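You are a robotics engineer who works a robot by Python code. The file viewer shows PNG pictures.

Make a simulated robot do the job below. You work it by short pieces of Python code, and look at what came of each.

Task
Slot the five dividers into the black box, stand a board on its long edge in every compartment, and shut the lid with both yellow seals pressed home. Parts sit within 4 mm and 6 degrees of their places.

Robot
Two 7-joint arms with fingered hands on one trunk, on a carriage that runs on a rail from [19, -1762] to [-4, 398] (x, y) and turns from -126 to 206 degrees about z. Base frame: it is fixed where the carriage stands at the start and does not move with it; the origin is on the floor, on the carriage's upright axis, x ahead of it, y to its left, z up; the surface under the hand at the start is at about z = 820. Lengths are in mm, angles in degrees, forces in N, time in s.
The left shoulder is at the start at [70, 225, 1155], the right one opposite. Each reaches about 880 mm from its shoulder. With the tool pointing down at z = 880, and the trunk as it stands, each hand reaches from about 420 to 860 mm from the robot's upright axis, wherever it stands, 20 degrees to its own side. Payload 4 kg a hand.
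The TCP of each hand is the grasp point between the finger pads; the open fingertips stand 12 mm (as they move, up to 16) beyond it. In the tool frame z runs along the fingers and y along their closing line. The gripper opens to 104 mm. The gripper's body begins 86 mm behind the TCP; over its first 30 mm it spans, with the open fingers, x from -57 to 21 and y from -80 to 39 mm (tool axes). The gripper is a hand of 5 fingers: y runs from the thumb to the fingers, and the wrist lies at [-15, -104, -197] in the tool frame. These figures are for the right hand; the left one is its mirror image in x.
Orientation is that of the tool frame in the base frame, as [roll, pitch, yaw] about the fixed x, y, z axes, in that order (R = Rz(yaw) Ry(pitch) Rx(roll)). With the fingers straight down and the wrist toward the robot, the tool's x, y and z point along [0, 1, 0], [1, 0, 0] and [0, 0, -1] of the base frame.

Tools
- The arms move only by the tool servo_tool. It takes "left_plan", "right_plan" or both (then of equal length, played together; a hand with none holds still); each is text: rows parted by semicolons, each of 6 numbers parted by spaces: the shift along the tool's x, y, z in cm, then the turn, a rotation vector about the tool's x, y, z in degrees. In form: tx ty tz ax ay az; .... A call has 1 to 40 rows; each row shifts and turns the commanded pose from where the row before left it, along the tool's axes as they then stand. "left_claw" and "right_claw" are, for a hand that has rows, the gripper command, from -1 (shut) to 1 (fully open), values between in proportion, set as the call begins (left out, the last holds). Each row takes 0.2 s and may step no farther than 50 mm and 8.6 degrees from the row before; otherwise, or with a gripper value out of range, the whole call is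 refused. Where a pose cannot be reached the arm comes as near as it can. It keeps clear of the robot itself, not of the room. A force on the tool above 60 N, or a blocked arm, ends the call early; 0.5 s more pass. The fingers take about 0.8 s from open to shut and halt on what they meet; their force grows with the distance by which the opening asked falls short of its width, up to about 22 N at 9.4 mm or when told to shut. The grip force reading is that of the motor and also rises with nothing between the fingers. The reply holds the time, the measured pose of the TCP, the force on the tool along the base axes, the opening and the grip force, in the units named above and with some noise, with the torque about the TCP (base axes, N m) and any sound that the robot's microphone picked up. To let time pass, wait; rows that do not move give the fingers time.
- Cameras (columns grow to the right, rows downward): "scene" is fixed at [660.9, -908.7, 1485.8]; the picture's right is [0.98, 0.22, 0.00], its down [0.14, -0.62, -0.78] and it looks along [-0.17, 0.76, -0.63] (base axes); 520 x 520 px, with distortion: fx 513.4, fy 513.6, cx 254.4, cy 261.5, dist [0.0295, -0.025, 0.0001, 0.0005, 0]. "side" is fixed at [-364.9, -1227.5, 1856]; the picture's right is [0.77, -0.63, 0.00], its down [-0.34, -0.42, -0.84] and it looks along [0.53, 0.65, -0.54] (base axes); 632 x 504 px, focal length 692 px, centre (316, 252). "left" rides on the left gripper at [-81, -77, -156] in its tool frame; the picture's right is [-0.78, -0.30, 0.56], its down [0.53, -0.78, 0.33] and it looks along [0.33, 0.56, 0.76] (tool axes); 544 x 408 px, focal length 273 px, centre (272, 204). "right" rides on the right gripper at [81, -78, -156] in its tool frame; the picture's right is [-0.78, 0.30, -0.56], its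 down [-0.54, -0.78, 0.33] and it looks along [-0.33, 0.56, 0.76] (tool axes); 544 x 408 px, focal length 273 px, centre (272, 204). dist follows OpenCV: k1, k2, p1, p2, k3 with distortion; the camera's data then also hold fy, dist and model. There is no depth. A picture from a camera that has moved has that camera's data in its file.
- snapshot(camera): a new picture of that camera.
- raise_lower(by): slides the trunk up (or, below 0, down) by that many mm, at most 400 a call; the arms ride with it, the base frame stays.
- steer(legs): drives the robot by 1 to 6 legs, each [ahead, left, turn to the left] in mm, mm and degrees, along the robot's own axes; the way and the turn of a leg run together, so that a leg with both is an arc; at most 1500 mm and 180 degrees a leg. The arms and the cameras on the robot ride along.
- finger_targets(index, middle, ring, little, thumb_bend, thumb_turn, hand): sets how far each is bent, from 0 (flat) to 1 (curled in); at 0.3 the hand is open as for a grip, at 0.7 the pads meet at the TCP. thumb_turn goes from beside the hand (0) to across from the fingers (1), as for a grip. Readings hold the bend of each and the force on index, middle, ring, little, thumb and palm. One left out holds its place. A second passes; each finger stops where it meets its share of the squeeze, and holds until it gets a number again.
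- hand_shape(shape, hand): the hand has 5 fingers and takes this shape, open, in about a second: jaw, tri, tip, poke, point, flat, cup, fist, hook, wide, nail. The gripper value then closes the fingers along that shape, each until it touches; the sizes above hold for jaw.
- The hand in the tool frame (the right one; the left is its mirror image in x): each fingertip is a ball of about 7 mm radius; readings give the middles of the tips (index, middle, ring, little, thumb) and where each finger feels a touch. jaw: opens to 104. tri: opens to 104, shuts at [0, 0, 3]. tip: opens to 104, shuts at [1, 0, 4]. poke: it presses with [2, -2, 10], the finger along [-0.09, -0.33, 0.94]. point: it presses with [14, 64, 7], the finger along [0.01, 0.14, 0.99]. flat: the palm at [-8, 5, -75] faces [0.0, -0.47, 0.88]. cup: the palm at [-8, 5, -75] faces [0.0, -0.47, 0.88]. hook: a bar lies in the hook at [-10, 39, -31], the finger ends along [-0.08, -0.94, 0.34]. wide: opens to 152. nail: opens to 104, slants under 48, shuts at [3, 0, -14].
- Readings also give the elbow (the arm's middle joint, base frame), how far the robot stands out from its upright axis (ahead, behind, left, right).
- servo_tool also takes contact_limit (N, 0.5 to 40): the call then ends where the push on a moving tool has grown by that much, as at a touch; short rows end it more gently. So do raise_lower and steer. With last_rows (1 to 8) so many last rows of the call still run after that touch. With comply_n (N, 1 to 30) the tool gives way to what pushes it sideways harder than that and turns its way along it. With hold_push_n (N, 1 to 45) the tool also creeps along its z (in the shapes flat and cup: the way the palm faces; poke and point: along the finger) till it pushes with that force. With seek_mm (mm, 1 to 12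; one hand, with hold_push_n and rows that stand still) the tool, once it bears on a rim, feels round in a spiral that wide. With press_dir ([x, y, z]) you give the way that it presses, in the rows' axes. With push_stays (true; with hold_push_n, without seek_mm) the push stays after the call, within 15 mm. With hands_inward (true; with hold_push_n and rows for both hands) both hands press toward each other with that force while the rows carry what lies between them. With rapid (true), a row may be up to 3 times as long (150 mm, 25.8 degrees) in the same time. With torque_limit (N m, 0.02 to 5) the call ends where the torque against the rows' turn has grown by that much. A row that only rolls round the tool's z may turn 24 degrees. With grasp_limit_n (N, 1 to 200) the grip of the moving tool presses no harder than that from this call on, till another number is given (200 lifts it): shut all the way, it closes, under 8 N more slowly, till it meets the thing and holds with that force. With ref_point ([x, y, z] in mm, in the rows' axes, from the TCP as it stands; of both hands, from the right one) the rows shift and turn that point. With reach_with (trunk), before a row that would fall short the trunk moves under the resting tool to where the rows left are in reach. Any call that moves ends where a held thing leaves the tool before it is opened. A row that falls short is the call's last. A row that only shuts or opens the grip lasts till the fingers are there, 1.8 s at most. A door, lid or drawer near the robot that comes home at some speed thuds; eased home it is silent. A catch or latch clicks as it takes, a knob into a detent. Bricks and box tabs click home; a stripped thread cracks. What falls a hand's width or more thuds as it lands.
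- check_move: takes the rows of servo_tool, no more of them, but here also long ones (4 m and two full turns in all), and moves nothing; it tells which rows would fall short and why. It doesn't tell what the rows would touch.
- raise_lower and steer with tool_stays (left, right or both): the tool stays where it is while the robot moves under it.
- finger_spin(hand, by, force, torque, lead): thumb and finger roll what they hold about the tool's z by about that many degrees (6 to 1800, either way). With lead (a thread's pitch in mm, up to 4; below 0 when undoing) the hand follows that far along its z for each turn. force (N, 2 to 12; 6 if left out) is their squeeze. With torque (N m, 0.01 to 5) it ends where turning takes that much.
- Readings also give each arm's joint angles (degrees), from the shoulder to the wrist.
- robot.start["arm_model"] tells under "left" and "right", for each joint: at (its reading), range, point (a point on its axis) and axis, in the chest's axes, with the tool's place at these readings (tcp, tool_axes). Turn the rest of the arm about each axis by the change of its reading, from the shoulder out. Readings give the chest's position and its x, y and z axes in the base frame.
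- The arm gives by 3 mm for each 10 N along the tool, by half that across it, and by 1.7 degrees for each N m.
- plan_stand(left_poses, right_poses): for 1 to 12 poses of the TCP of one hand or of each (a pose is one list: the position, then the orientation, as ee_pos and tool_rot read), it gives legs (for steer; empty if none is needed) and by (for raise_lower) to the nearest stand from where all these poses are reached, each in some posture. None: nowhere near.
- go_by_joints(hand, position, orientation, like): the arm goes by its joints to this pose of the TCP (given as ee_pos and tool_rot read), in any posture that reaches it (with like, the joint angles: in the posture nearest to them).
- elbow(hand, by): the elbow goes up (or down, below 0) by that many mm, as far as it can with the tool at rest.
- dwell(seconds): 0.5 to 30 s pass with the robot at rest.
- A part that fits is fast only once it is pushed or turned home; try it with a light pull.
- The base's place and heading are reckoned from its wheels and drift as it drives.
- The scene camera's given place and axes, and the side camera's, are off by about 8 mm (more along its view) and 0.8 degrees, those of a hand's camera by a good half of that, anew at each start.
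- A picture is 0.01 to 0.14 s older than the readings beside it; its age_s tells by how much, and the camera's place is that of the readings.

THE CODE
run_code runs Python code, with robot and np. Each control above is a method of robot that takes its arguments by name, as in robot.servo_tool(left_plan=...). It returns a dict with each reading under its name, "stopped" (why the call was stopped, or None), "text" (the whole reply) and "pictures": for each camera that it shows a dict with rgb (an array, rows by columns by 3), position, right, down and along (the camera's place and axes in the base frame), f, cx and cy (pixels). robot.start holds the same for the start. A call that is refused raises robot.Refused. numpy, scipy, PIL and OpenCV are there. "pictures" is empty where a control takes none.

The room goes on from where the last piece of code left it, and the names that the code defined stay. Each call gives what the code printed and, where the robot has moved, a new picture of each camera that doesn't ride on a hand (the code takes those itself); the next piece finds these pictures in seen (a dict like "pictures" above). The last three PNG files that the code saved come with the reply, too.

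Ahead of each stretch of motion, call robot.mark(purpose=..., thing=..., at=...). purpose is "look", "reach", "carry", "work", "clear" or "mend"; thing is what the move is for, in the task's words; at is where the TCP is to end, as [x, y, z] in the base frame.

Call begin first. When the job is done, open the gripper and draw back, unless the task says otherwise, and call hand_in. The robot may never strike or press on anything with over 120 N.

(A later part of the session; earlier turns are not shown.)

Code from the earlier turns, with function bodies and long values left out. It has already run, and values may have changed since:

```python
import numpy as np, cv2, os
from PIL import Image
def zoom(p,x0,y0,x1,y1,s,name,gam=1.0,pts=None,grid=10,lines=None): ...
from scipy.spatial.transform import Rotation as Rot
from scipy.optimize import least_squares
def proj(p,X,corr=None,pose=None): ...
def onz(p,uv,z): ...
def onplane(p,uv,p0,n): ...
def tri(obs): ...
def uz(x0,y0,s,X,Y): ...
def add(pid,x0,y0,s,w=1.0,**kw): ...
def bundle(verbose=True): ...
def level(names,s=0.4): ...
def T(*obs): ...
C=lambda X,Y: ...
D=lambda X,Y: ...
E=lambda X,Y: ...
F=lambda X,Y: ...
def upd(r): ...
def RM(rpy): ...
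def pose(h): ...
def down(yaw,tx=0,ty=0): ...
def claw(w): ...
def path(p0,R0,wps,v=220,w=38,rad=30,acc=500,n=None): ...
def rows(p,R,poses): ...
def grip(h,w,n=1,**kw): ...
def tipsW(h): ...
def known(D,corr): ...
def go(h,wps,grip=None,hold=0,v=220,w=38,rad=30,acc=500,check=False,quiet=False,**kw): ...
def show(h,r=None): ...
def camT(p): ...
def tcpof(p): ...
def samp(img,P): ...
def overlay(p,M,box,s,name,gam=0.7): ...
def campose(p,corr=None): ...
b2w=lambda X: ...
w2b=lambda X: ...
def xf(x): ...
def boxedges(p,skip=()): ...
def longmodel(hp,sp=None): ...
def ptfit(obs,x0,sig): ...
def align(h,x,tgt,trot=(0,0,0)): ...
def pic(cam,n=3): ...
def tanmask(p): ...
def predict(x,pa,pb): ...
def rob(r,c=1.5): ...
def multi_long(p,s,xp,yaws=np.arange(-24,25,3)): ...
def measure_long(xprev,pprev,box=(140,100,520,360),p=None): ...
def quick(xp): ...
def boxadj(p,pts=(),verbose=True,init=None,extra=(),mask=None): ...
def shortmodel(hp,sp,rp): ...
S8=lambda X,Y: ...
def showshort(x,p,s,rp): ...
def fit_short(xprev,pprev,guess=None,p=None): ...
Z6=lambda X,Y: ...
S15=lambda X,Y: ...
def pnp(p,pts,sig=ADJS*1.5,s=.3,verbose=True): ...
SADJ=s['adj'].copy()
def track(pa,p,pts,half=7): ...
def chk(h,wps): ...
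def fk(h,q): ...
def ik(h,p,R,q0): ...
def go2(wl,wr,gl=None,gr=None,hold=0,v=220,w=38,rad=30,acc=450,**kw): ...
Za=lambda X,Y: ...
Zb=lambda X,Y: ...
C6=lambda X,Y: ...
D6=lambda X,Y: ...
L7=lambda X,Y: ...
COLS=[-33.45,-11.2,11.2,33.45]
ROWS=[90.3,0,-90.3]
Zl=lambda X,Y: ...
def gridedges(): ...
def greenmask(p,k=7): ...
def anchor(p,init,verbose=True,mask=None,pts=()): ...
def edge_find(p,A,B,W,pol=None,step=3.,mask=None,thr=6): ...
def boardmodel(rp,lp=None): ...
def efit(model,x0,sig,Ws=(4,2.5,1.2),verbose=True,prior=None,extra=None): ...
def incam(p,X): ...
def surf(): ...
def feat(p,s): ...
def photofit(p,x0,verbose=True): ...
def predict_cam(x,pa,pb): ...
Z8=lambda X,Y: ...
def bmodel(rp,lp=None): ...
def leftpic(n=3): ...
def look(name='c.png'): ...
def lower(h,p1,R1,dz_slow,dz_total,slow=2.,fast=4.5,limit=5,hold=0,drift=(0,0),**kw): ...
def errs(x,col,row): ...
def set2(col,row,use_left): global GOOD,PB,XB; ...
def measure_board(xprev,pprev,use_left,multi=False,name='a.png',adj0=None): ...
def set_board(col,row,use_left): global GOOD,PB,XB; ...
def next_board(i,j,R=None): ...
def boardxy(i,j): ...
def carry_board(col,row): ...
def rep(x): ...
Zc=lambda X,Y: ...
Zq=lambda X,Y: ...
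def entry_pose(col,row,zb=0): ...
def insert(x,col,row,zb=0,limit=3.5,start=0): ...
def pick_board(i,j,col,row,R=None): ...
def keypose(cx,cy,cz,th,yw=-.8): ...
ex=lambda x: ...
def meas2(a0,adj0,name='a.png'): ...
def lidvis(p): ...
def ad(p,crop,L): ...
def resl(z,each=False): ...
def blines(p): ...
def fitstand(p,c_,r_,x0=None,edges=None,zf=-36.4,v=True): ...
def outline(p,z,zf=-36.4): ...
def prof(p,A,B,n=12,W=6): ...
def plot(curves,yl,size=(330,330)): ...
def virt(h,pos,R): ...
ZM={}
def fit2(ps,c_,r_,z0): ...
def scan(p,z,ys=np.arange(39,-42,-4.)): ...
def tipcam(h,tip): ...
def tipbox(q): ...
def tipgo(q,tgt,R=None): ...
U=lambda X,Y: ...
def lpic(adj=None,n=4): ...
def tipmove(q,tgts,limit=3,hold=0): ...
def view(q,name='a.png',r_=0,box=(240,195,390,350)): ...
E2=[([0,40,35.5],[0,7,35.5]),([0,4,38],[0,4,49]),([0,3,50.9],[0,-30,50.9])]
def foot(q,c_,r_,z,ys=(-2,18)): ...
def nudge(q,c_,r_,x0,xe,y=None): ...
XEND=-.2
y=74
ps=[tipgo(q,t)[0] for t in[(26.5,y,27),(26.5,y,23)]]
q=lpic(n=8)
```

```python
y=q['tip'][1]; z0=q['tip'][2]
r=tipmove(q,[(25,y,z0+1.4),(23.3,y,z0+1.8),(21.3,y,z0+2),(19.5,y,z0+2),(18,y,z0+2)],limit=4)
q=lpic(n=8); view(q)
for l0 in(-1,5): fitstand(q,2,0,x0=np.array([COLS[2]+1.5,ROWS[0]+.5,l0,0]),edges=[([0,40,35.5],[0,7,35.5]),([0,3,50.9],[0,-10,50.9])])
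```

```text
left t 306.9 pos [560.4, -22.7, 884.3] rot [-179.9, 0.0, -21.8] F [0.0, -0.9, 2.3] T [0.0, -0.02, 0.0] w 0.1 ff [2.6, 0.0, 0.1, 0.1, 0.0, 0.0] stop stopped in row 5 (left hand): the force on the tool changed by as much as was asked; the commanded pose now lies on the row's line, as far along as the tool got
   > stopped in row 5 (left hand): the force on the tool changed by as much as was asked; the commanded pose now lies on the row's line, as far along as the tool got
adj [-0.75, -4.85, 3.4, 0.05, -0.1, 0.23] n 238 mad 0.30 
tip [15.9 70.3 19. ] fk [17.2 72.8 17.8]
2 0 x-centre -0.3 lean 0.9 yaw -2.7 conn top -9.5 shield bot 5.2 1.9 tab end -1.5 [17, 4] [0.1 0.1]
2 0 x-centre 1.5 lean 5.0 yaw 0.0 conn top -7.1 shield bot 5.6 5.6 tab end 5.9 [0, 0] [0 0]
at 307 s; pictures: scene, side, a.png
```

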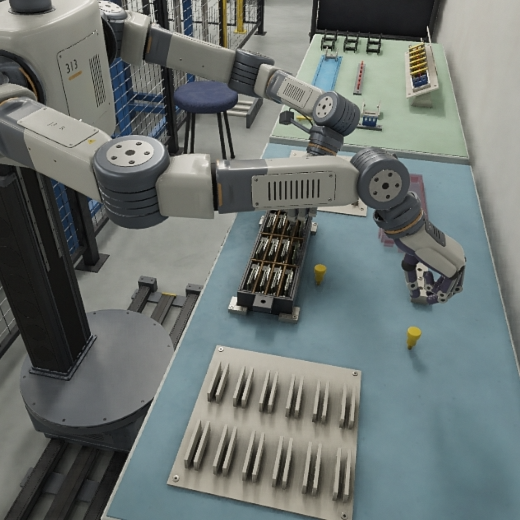

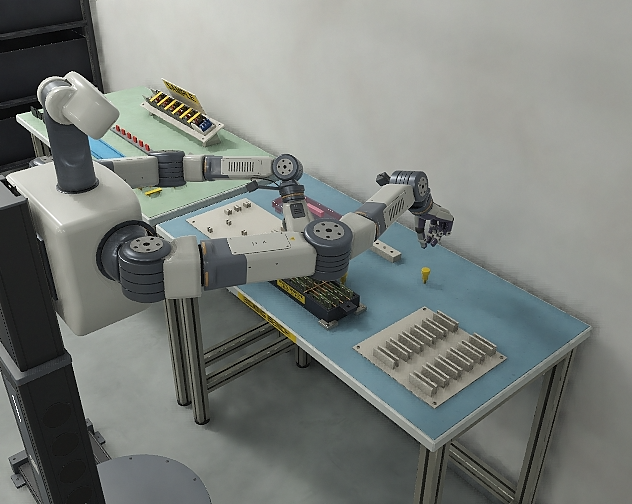

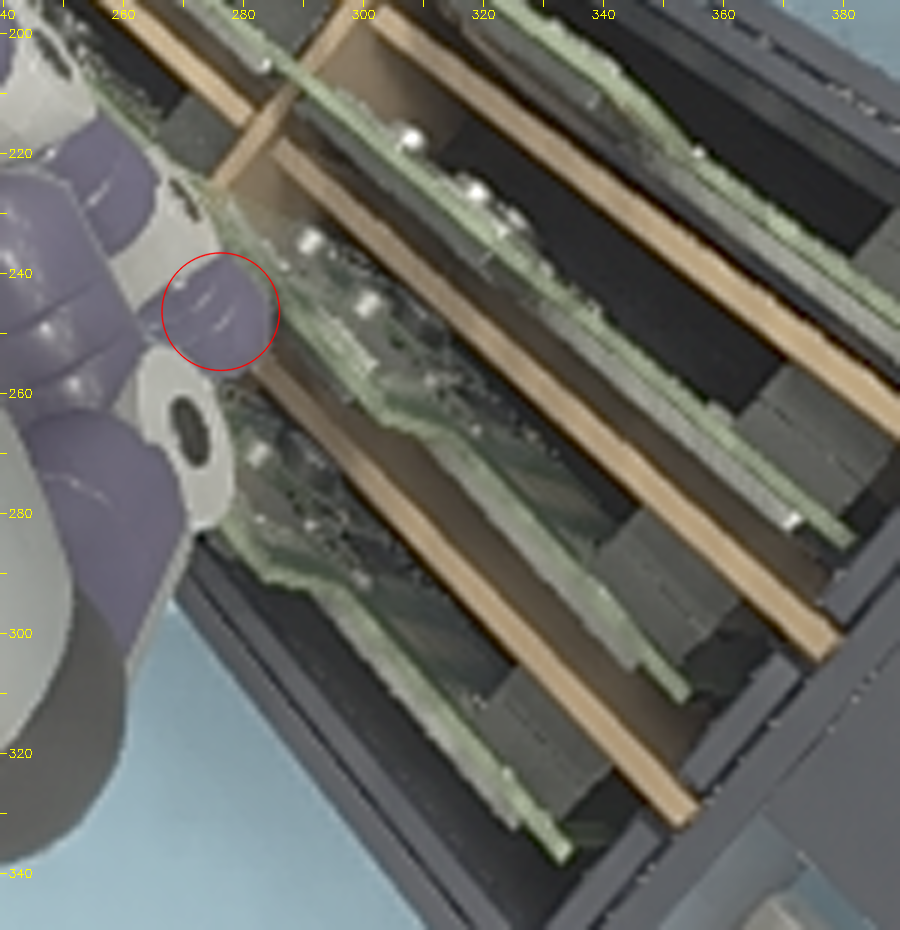

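```python
y=q['tip'][1]; ps=[tipgo(q,t)[0] for t in[(17,y,27),(3,y-12,27)]]
go('left',[(a,None) for a in ps],v=50,acc=200,rad=4,hold=1,quiet=True)
q=lpic(n=12); view(q,box=(230,185,380,340))
E3=[([0,40,35.5],[0,7,35.5]),([0,3,50.9],[0,-14,50.9])]
z2,_=fitstand(q,2,0,x0=np.array([COLS[2]+1.,ROWS[0]+.5,0,-2]),edges=E3); z1,_=fitstand(q,1,0,x0=np.array([COLS[1]+4.8,ROWS[0]+.5,-5,0]),edges=E2); z3,_=fitstand(q,3,0,x0=ZM[(3,0)],edges=E3)
cs=[foot(q,2,0,z2,ys) for ys in[(-2,8),(8,18)]]; Image.fromarray(plot([(o,v[:,1]) for o,v in cs],(0,80),(420,300))).save('c.png')
s=pic('scene',8); s['adj']=SADJ; zoom(s,255,200,320,250,12,'b.png',.6);
```

```text
adj [-0.83, -4.18, 3.54, -0.02, -0.08, 0.23] n 218 mad 0.21 
tip [ 4.5 60.5 26. ] fk [ 5.9 64.2 24.9]
2 0 x-centre -0.5 lean 0.9 yaw -2.8 conn top -9.7 shield bot 5.0 1.6 tab end -1.8 [18, 7] [0.1 0.1]
1 0 x-centre 4.8 lean -5.1 yaw 0.3 conn top -9.6 shield bot 8.1 8.4 tab end 0.4 [18, 2, 14] [0.1 0.3 0.1]
3 0 x-centre 1.8 lean -1.8 yaw 0.2 conn top -10.7 shield bot 5.4 5.6 tab end 0.4 [18, 8] [0.1 0.1]
at 308 s; pictures: scene, side, a.png, c.png, b.png
```

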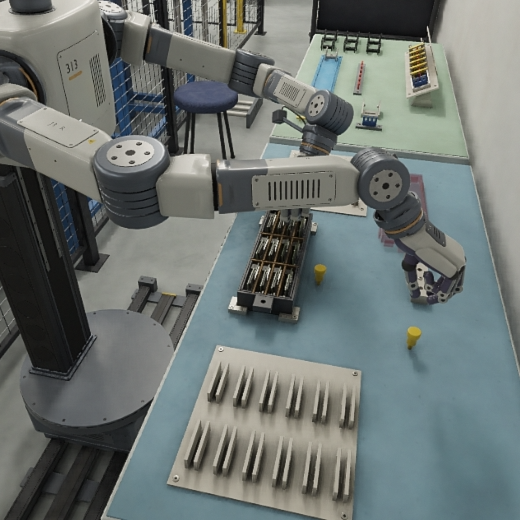

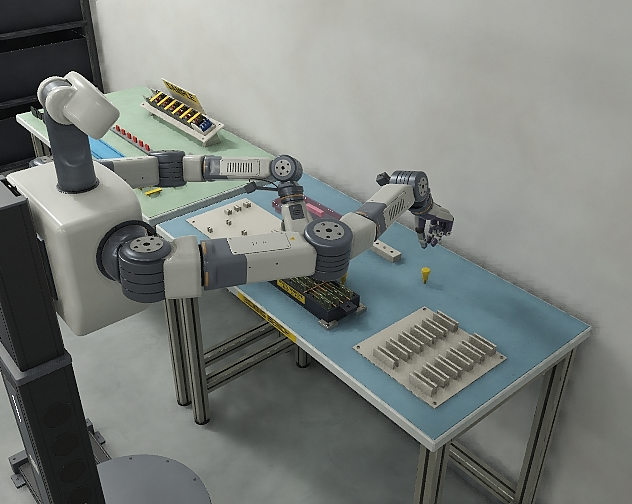

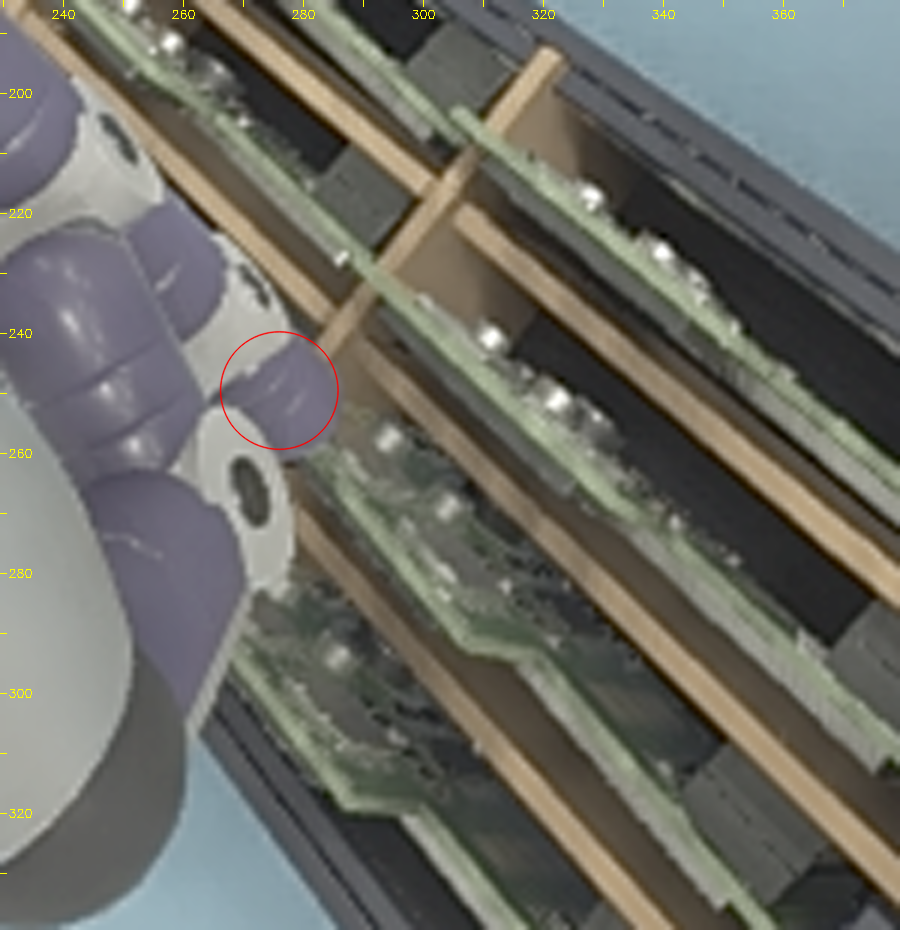

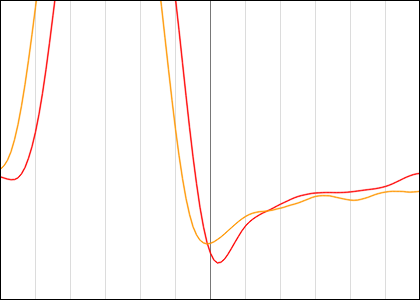

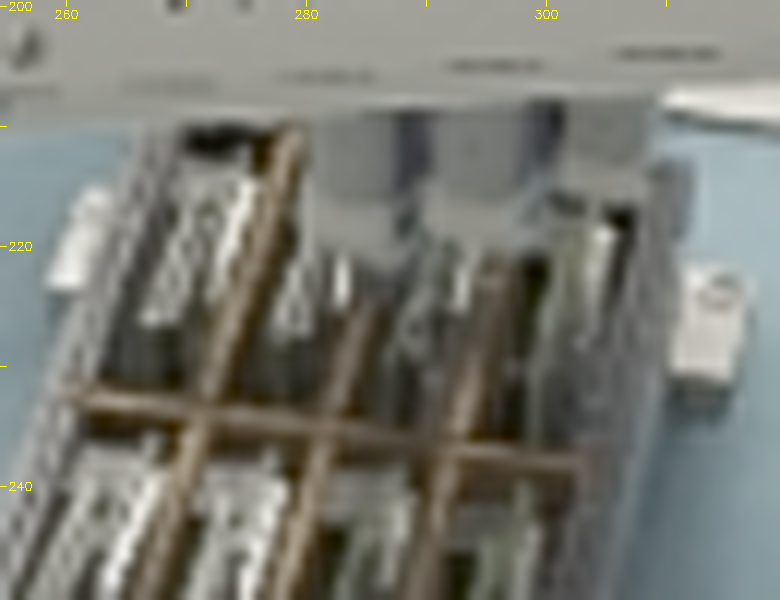

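```python
y=61; x0=2.6; c=COLS[2]
r=tipmove(q,[(x0,y,22),(x0,y,18),(x0+.2,y,15.3),(x0+1.4,y,14.3)]+[(x,y,14.3) for x in np.linspace(x0+1.4,c-.8,5)[1:]])
q=lpic(n=8); view(q,box=(230,205,380,360))
z2,_=fitstand(q,2,0,x0=np.array([COLS[2]+0.,ROWS[0]+.5,7,-1]),edges=[([0,40,35.5],[0,7,35.5]),([0,3,50.9],[0,-16,50.9])])
```

```text
left t 310.0 pos [555.3, -34.9, 879.4] rot [-179.9, 0.1, -21.8] F [0.5, -0.3, 0.6] T [0.03, -0.03, -0.03] w 0.1 ff [0.1, 0.0, 0.0, 0.0, 0.1, 0.1] stop None
adj [-0.11, -3.53, 2.12, -0.0, -0.05, 0.21] n 222 mad 0.11 
tip [12.  61.7 14. ] fk [14.7 63.8 13.7]
2 0 x-centre -3.6 lean 13.5 yaw -1.4 conn top -6.3 shield bot 1.9 0.2 tab end 7.3 [19, 8] [0.2 0.1]
at 310 s; pictures: scene, side, a.png
```

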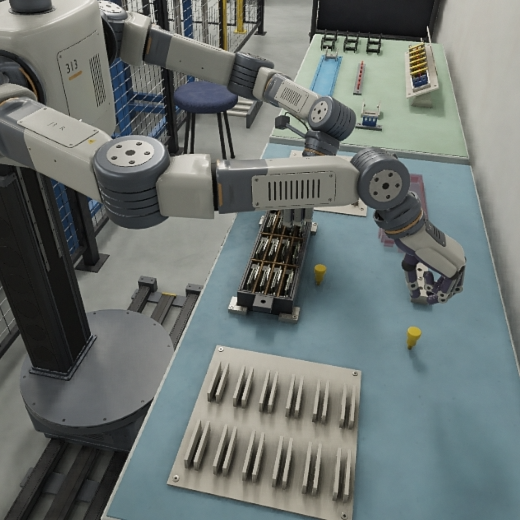

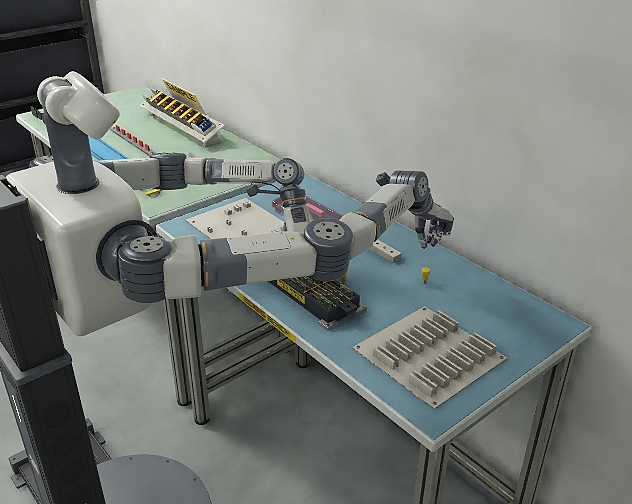

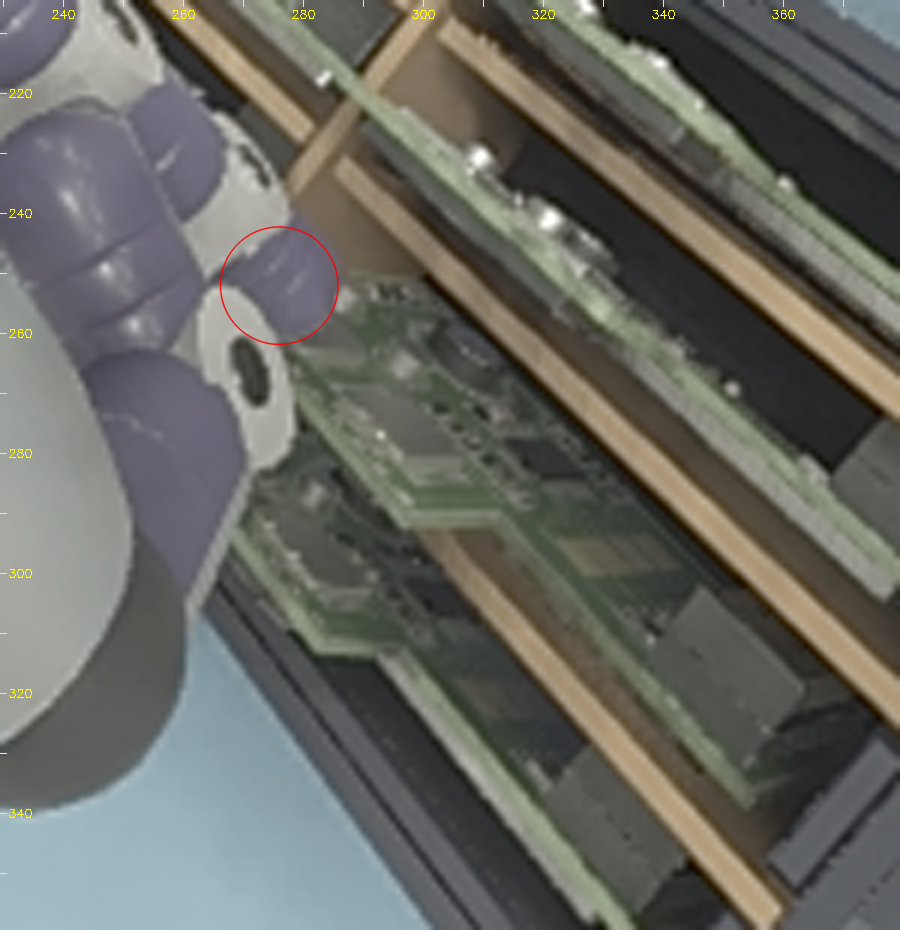

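```python
q=lpic(n=16); Qs=dict(q); Qs['rgb']=np.clip((q['rgb'].astype(float)-5)*2.4,0,255).astype(np.uint8)
g=xf(np.r_[z2[0],z2[1],-36.4,0,z2[2],z2[3]])
L=[proj(q,[g(A),g(B)]) for A,B in [([-.8,41.5,0],[-.8,41.5,35.5]),([-.8,-42.5,0],[-.8,24,0]),([-11.4,24.3,32],[-11.4,39.7,32]),([-11.4,39.7,32],[-11.4,39.7,2]),([-11.4,39.7,32],[-.8,39.7,32])]]
a=zoom(Qs,280,240,385,350,9,'a.png',1); b=zoom(Qs,280,240,385,350,9,'b.png',1,lines=L); print(w2b(campose(q)[0]))
s=pic('scene',8); s['adj']=SADJ; zoom(s,255,200,320,250,12,'c.png',.5);
```

```text
adj [-0.1, -3.53, 2.14, -0.0, -0.05, 0.21] n 222 mad 0.12 
tip [12.  61.7 14. ] fk [14.7 63.8 13.7]
[-32.1 164.3 171.1]
at 310 s; pictures: a.png, b.png, c.png
```

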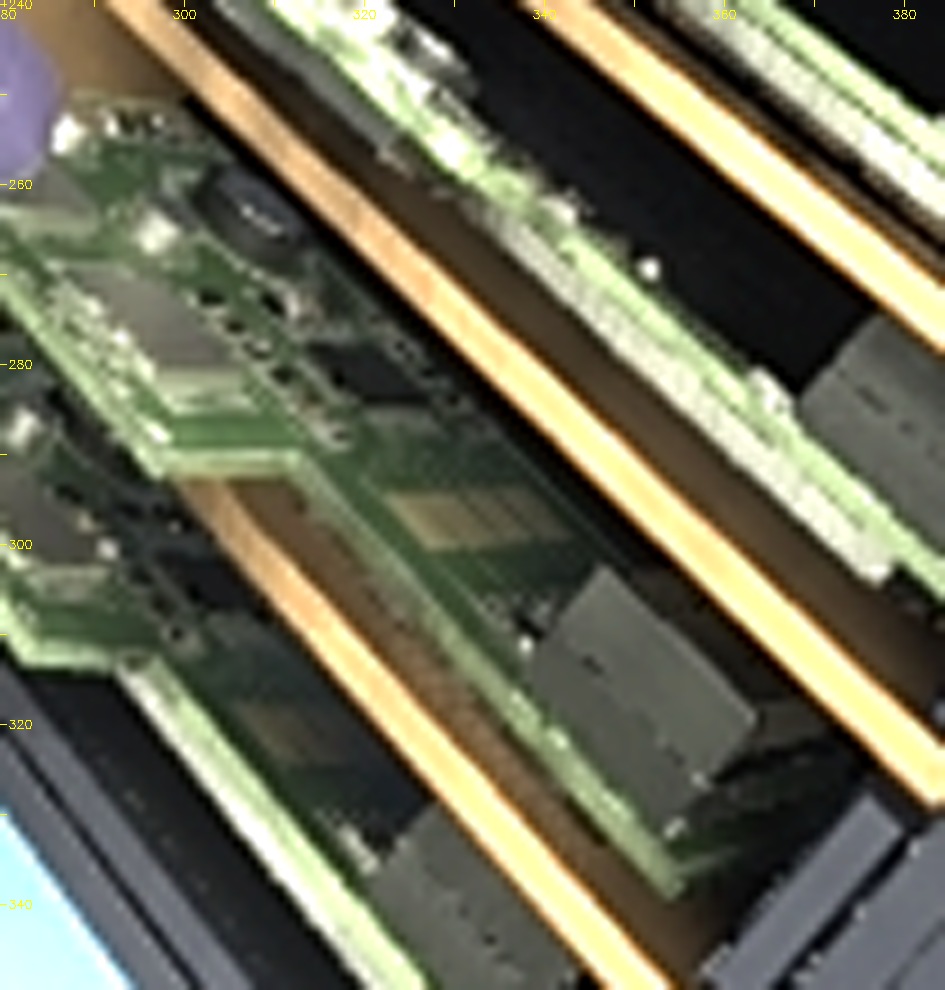

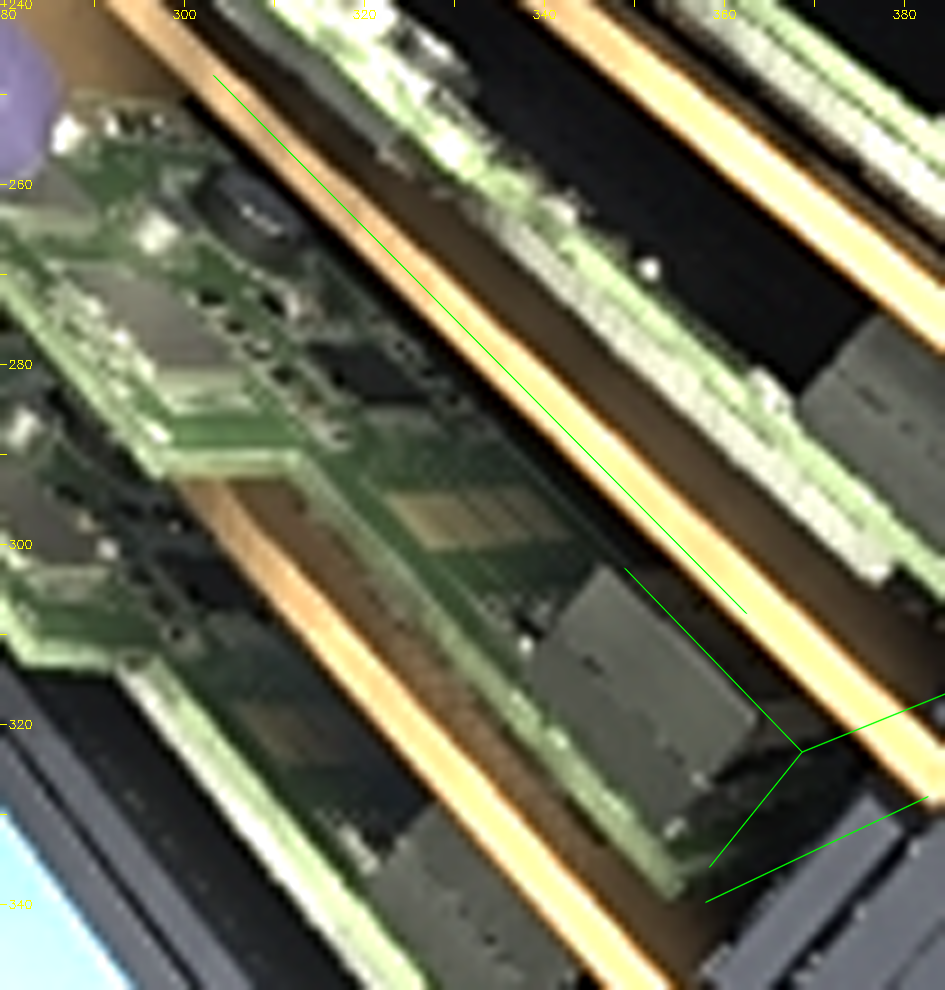

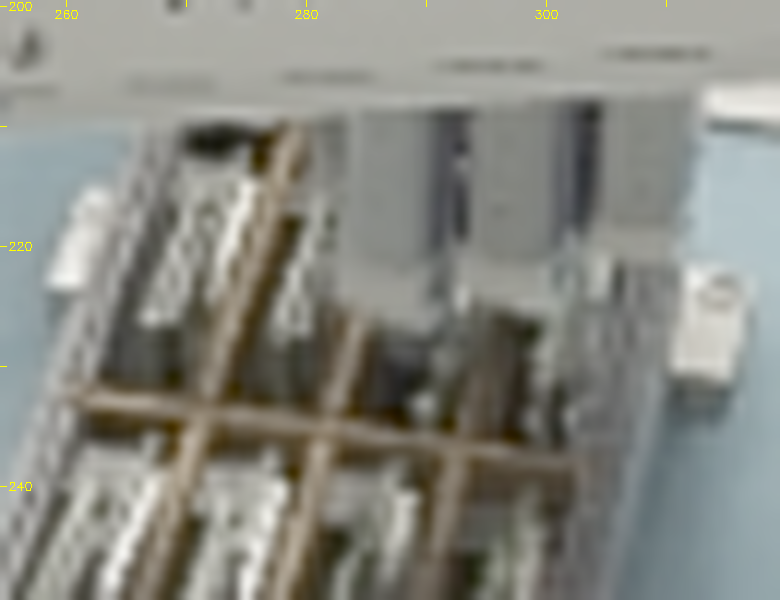

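```python
U=lambda X,Y:np.array(uz(280,240,9,X,Y))
def lfit(q,pts,lines,z0):
    def res(z):
        g=xf(np.r_[z[0],z[1],-36.4+z[4],0,z[2],z[3]]); r=[(proj(q,g(X))[0]-uv)/.6 for X,uv in pts]
        for A,B,uv in lines:
            a,b=proj(q,[g(A),g(B)]); d=(b-a)/np.linalg.norm(b-a); r.append([((uv-a)@[d[1],-d[0]])/.4])
        return np.r_[np.concatenate(r),z[4]/.7]
    so=least_squares(res,np.r_[z0,0]); print(np.round(so.fun,1)); return so.x
zz=lfit(q,[([0,4,50.9],U(160,466)),([0,4,35.5],U(300,466)),([0,41.5,35.5],U(680,888))],[([-.8,-42,0],[-.8,24,0],U(400,322)),([-.8,-42,0],[-.8,24,0],U(600,528)),([-.8,-42,0],[-.8,24,0],U(500,425)),([0,-42,50.9],[0,4,50.9],U(5,290))],z2)
print(np.round(zz-[COLS[2],ROWS[0],0,0,0],1))
g=xf(np.r_[zz[0],zz[1],-36.4+zz[4],0,zz[2],zz[3]]); gi=lambda X:Rot.from_euler('xyz',[0,zz[2],zz[3]],degrees=True).inv().apply(w2b(X)-[zz[0],zz[1],-36.4+zz[4]])
for nm,X in[('shield +y top',[3.8,35,33]),('shield -y at rim',[3.8,-38,37]),('conn foot',[-11.4,32,2])]: print(nm,np.round(w2b(g(X))[0]-COLS[2],1))
for uv in(U(607,567),U(757,718)):
    for zc in(-4.5,-3): print(np.round(gi(onz(q,uv,862.5+zc)),1),end=' ')
```

```text
[ 1.6  1.3 -2.1 -0.1 -0.5 -0.1  0.8 -0.9 -0.1 -0.8  0.4]
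[ 0.  -1.3  8.7 -0.1  0.3]
shield +y top 8.8
shield -y at rim 9.3
conn foot -10.9
[-10.2  24.8  30.5] [-10.7  25.2  31.9] [-10.1  38.   30.5] [-10.7  38.3  31.9]
at 310 s; pictures: none, as the robot has not moved
```

```python
ps=[tipgo(q,t)[0] for t in[(7.5,62,15),(7.5,64,27),(26.5,82,27),(26.5,82,23.5)]]
go('left',[(a,None) for a in ps],v=50,acc=200,rad=4,hold=1,quiet=True)
q=lpic(); y=q['tip'][1]
r=tipmove(q,[(26.2,y,20.6),(24.8,y,19.7),(23,y,20),(21.3,y,20.3),(20,y,20.4)],limit=4)
q=lpic(n=8); view(q)
for l0 in(-1,5): fitstand(q,2,0,x0=np.array([COLS[2]+1,ROWS[0]-1,l0,0]),edges=[([0,40,35.5],[0,7,35.5]),([0,3,50.9],[0,-4,50.9])])
```

```text
adj [0.28, -3.3, 2.82, -0.07, -0.08, 0.16] n 212 mad 0.23 
tip [26.1 83.2 24.6] fk [28.1 85.5 23.9]
left t 313.2 pos [562.4, -14.0, 885.4] rot [-179.9, 0.0, -21.8] F [0.2, -0.7, 0.7] T [0.0, 0.03, 0.0] w 0.1 ff [0.0, 0.0, 0.0, 0.1, 0.0, 0.1] stop None
adj [0.26, -3.68, 2.94, -0.14, -0.03, 0.14] n 214 mad 0.27 
tip [21.1 83.2 19.9] fk [22.  84.7 19.7]
2 0 x-centre 6.7 lean -6.6 yaw -0.3 conn top -8.1 shield bot 10.2 9.8 tab end 0.6 [15, 2] [0.3 0.3]
2 0 x-centre 2.1 lean 0.8 yaw -0.2 conn top -8.7 shield bot 6.1 5.8 tab end 2.7 [15, 2] [0.3 0.1]
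at 313 s; pictures: scene, side, a.png
```

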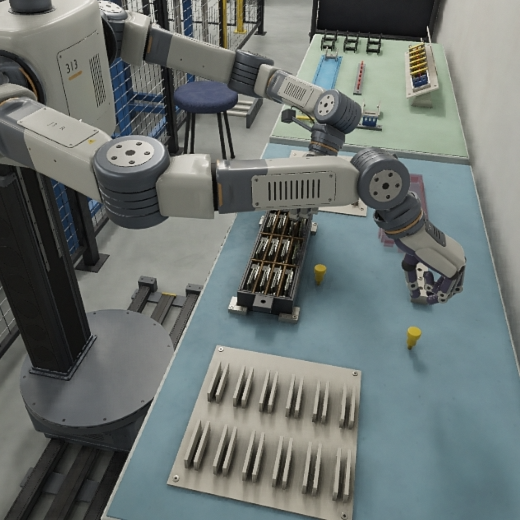

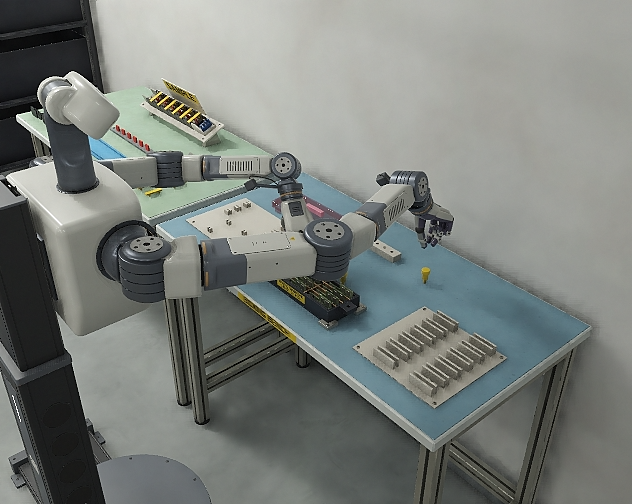

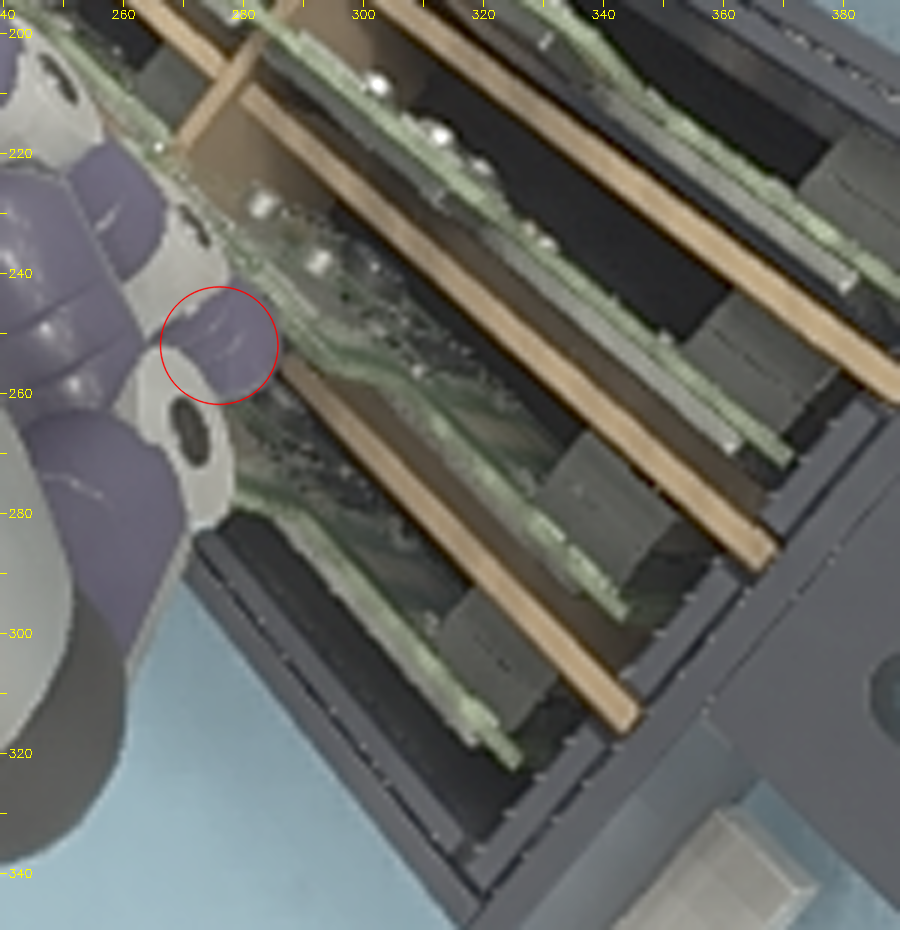

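```python
ps=[tipgo(q,t)[0] for t in[(20,y,21.2),(19.5,y,28),(22,50,30)]]
go('left',[(a,None) for a in ps],v=70,acc=200,rad=4,hold=1,quiet=True)
q=lpic(n=12); view(q,box=(260,220,420,390))
for c_,z0 in[(2,[COLS[2]+1.5,ROWS[0]-1,0,0]),(1,[COLS[1]+4.5,ROWS[0],-5,0]),(3,ZM[(3,0)]),(0,ZM[(0,0)])]: fitstand(q,c_,0,x0=np.array(z0))
```

```text
adj [0.11, -3.49, 3.74, -0.09, -0.05, 0.15] n 305 mad 0.29 
tip [22.4 50.5 29.8] fk [23.8 54.  29. ]
2 0 x-centre 0.4 lean 0.9 yaw -0.9 conn top -10.0 shield bot 4.8 3.7 tab end 0.5 [19, 2, 19] [0.1 0.7 0.1]
1 0 x-centre 4.7 lean -5.0 yaw -0.1 conn top -9.4 shield bot 8.2 8.1 tab end 0.2 [19, 2, 18] [0.1 0.  0.1]
3 0 x-centre 1.7 lean -1.5 yaw -0.1 conn top -10.5 shield bot 5.5 5.4 tab end 0.3 [19, 2, 19] [0.1 0.2 0.1]
0 0 x-centre 4.8 lean -4.3 yaw -1.1 conn top -8.3 shield bot 9.0 7.7 tab end 0.2 [20, 2, 19] [0.1 0.4 0.1]
at 315 s; pictures: scene, side, a.png
```

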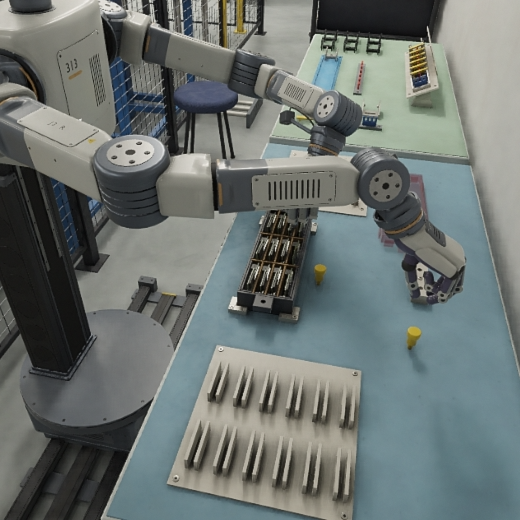

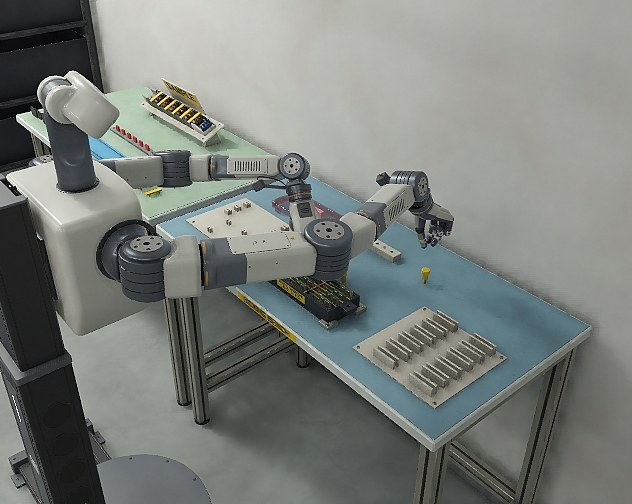

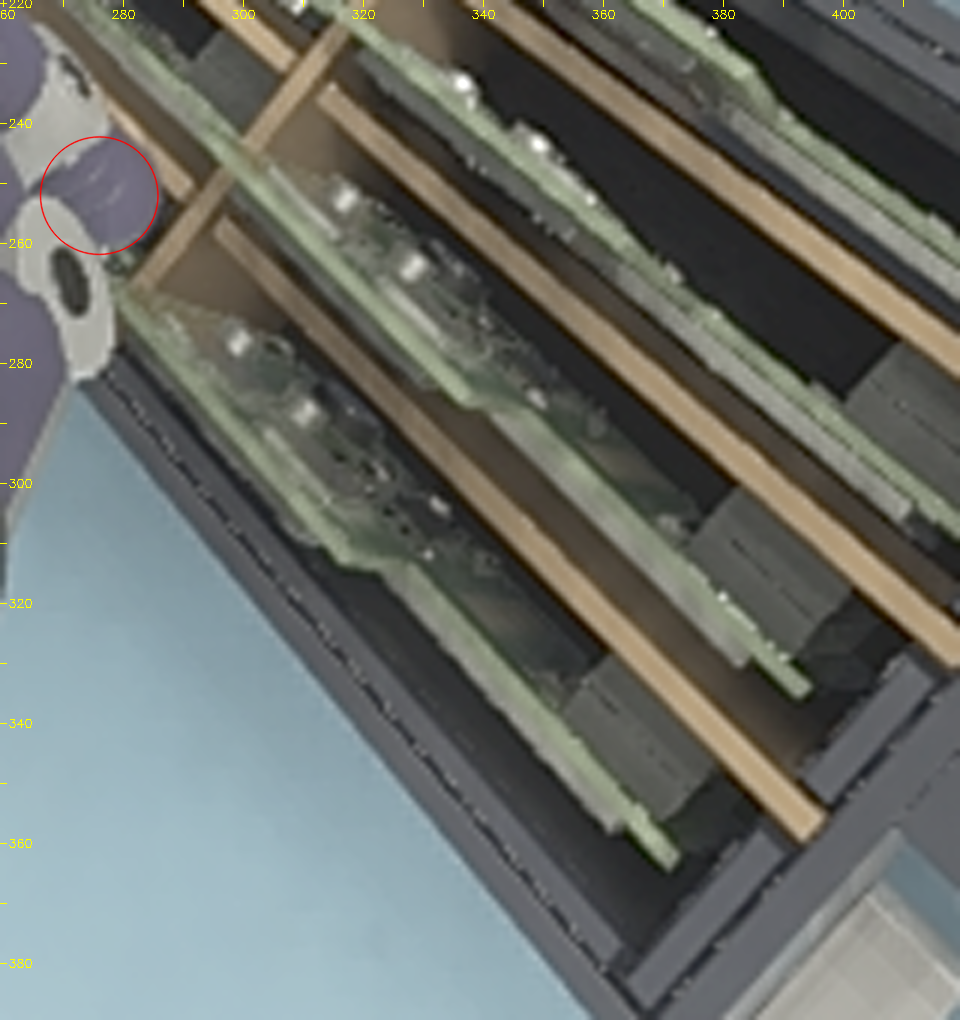

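```python
c=COLS[0]; y=-30
ps=[tipgo(q,t)[0] for t in[(c-13.5,y,29),(c-13,y,23)]]
go('left',[(a,None) for a in ps],v=110,acc=300,rad=5,hold=1,quiet=True)
q=lpic(); y=q['tip'][1]; x0=min(q['tip'][0],c-11.5)
r=tipmove(q,[(x0,y,19),(x0+.5,y,15.5),(x0+2,y,14.2)]+[(x,y,14.2) for x in np.linspace(x0+2,c-3.6,4)[1:]])
q=lpic(n=8); view(q,box=(230,205,380,360))
z2,_=fitstand(q,0,1,x0=np.array([c+4,ROWS[1],2,-2]),edges=[([0,40,35.5],[0,7,35.5]),([0,3,50.9],[0,-16,50.9])])
```

```text
adj [-1.25, -4.03, 1.82, -0.16, 0.13, 0.21] n 135 mad 0.23 
tip [-48.5 -29.7  23.7] fk [-46.8 -28.2  22.4]
left t 318.0 pos [507.5, -127.9, 876.9] rot [-179.9, 0.1, -21.8] F [0.2, -0.8, -0.6] T [0.02, -0.02, 0.0] w 0.1 ff [0.0, 0.0, 0.1, 0.0, 0.1, 0.1] stop None
adj [-1.97, -7.31, -1.37, -0.15, 0.06, 0.32] n 141 mad 0.52 
tip [-39.7 -28.6  18.4] fk [-33.9 -28.7  11.2]
0 1 x-centre 0.5 lean 4.7 yaw -3.2 conn top -6.3 shield bot 6.5 2.7 tab end 2.3 [18, 7] [0.1 0.1]
at 318 s; pictures: scene, side, a.png
```

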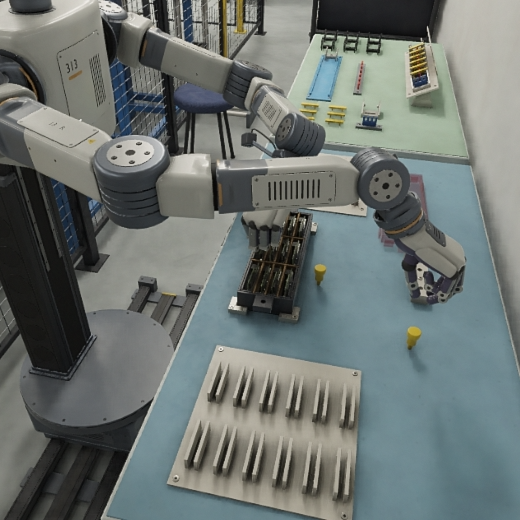

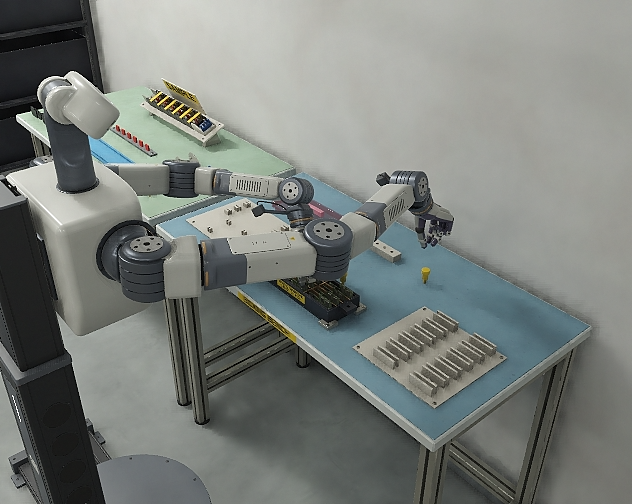

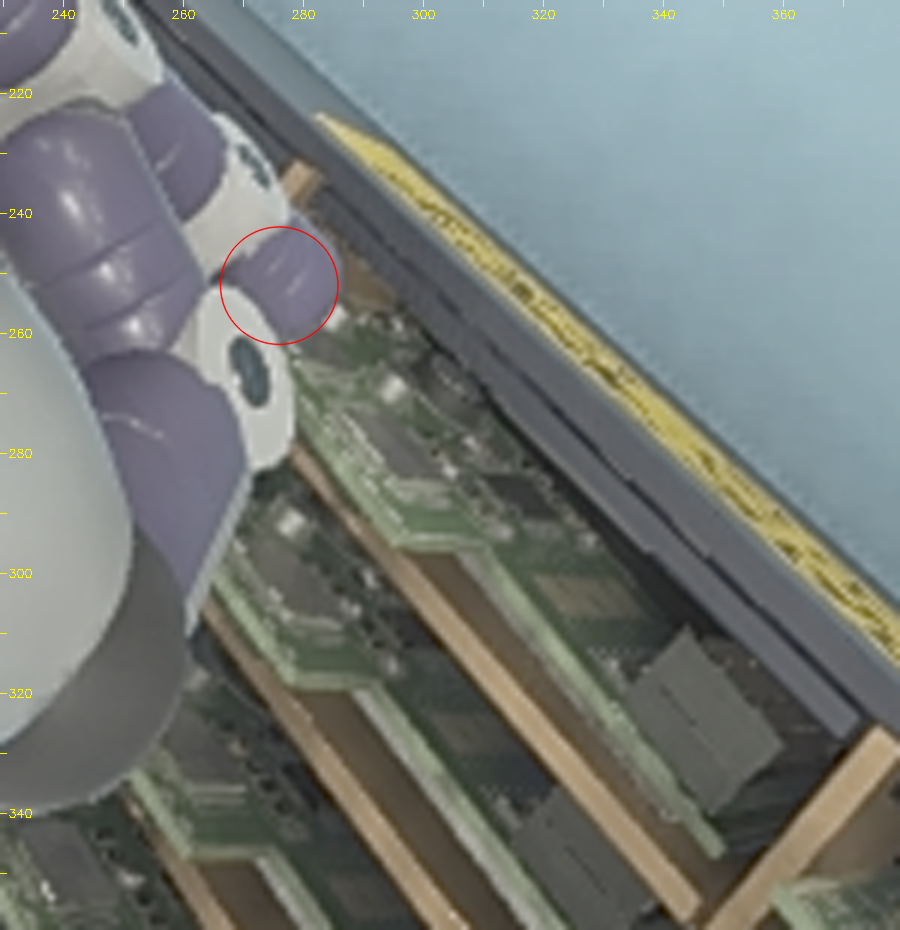

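```python
q['tip']=np.array([-35.6,-30.2,12.8])
ps=[tipgo(q,t)[0] for t in[(-42,-30,14),(-42,-30,29),(0,-50,30)]]
go('left',[(a,None) for a in ps],v=70,acc=200,rad=5,hold=1,quiet=True)
q=lpic(n=12); view(q,box=(260,200,420,370))
for c_ in range(4): fitstand(q,c_,1,x0=ZM[(c_,1)] if c_ else np.array([COLS[0]+4.2,0,-3,-1.5]))
```

```text
adj [0.42, -3.34, 3.67, -0.03, 0.0, 0.3] n 282 mad 0.39 
tip [ -0.6 -49.7  29.6] fk [  1.8 -46.   30.8]
0 1 x-centre 2.4 lean -2.4 yaw -4.0 conn top -7.9 shield bot 8.5 3.6 tab end -2.7 [21, 2, 20] [0.1 0.1 0.1]
1 1 x-centre 2.8 lean -2.4 yaw -1.1 conn top -9.3 shield bot 7.1 5.7 tab end -0.2 [20, 2, 20] [0.1 0.1 0.1]
2 1 x-centre 2.7 lean -2.3 yaw 0.1 conn top -10.1 shield bot 6.3 6.4 tab end 0.7 [21, 2, 19] [0.1 0.3 0.1]
3 1 x-centre 2.2 lean -2.2 yaw 0.2 conn top -10.6 shield bot 5.7 6.0 tab end 0.4 [20, 2, 20] [0.1 0.2 0.1]
at 320 s; pictures: scene, side, a.png
```

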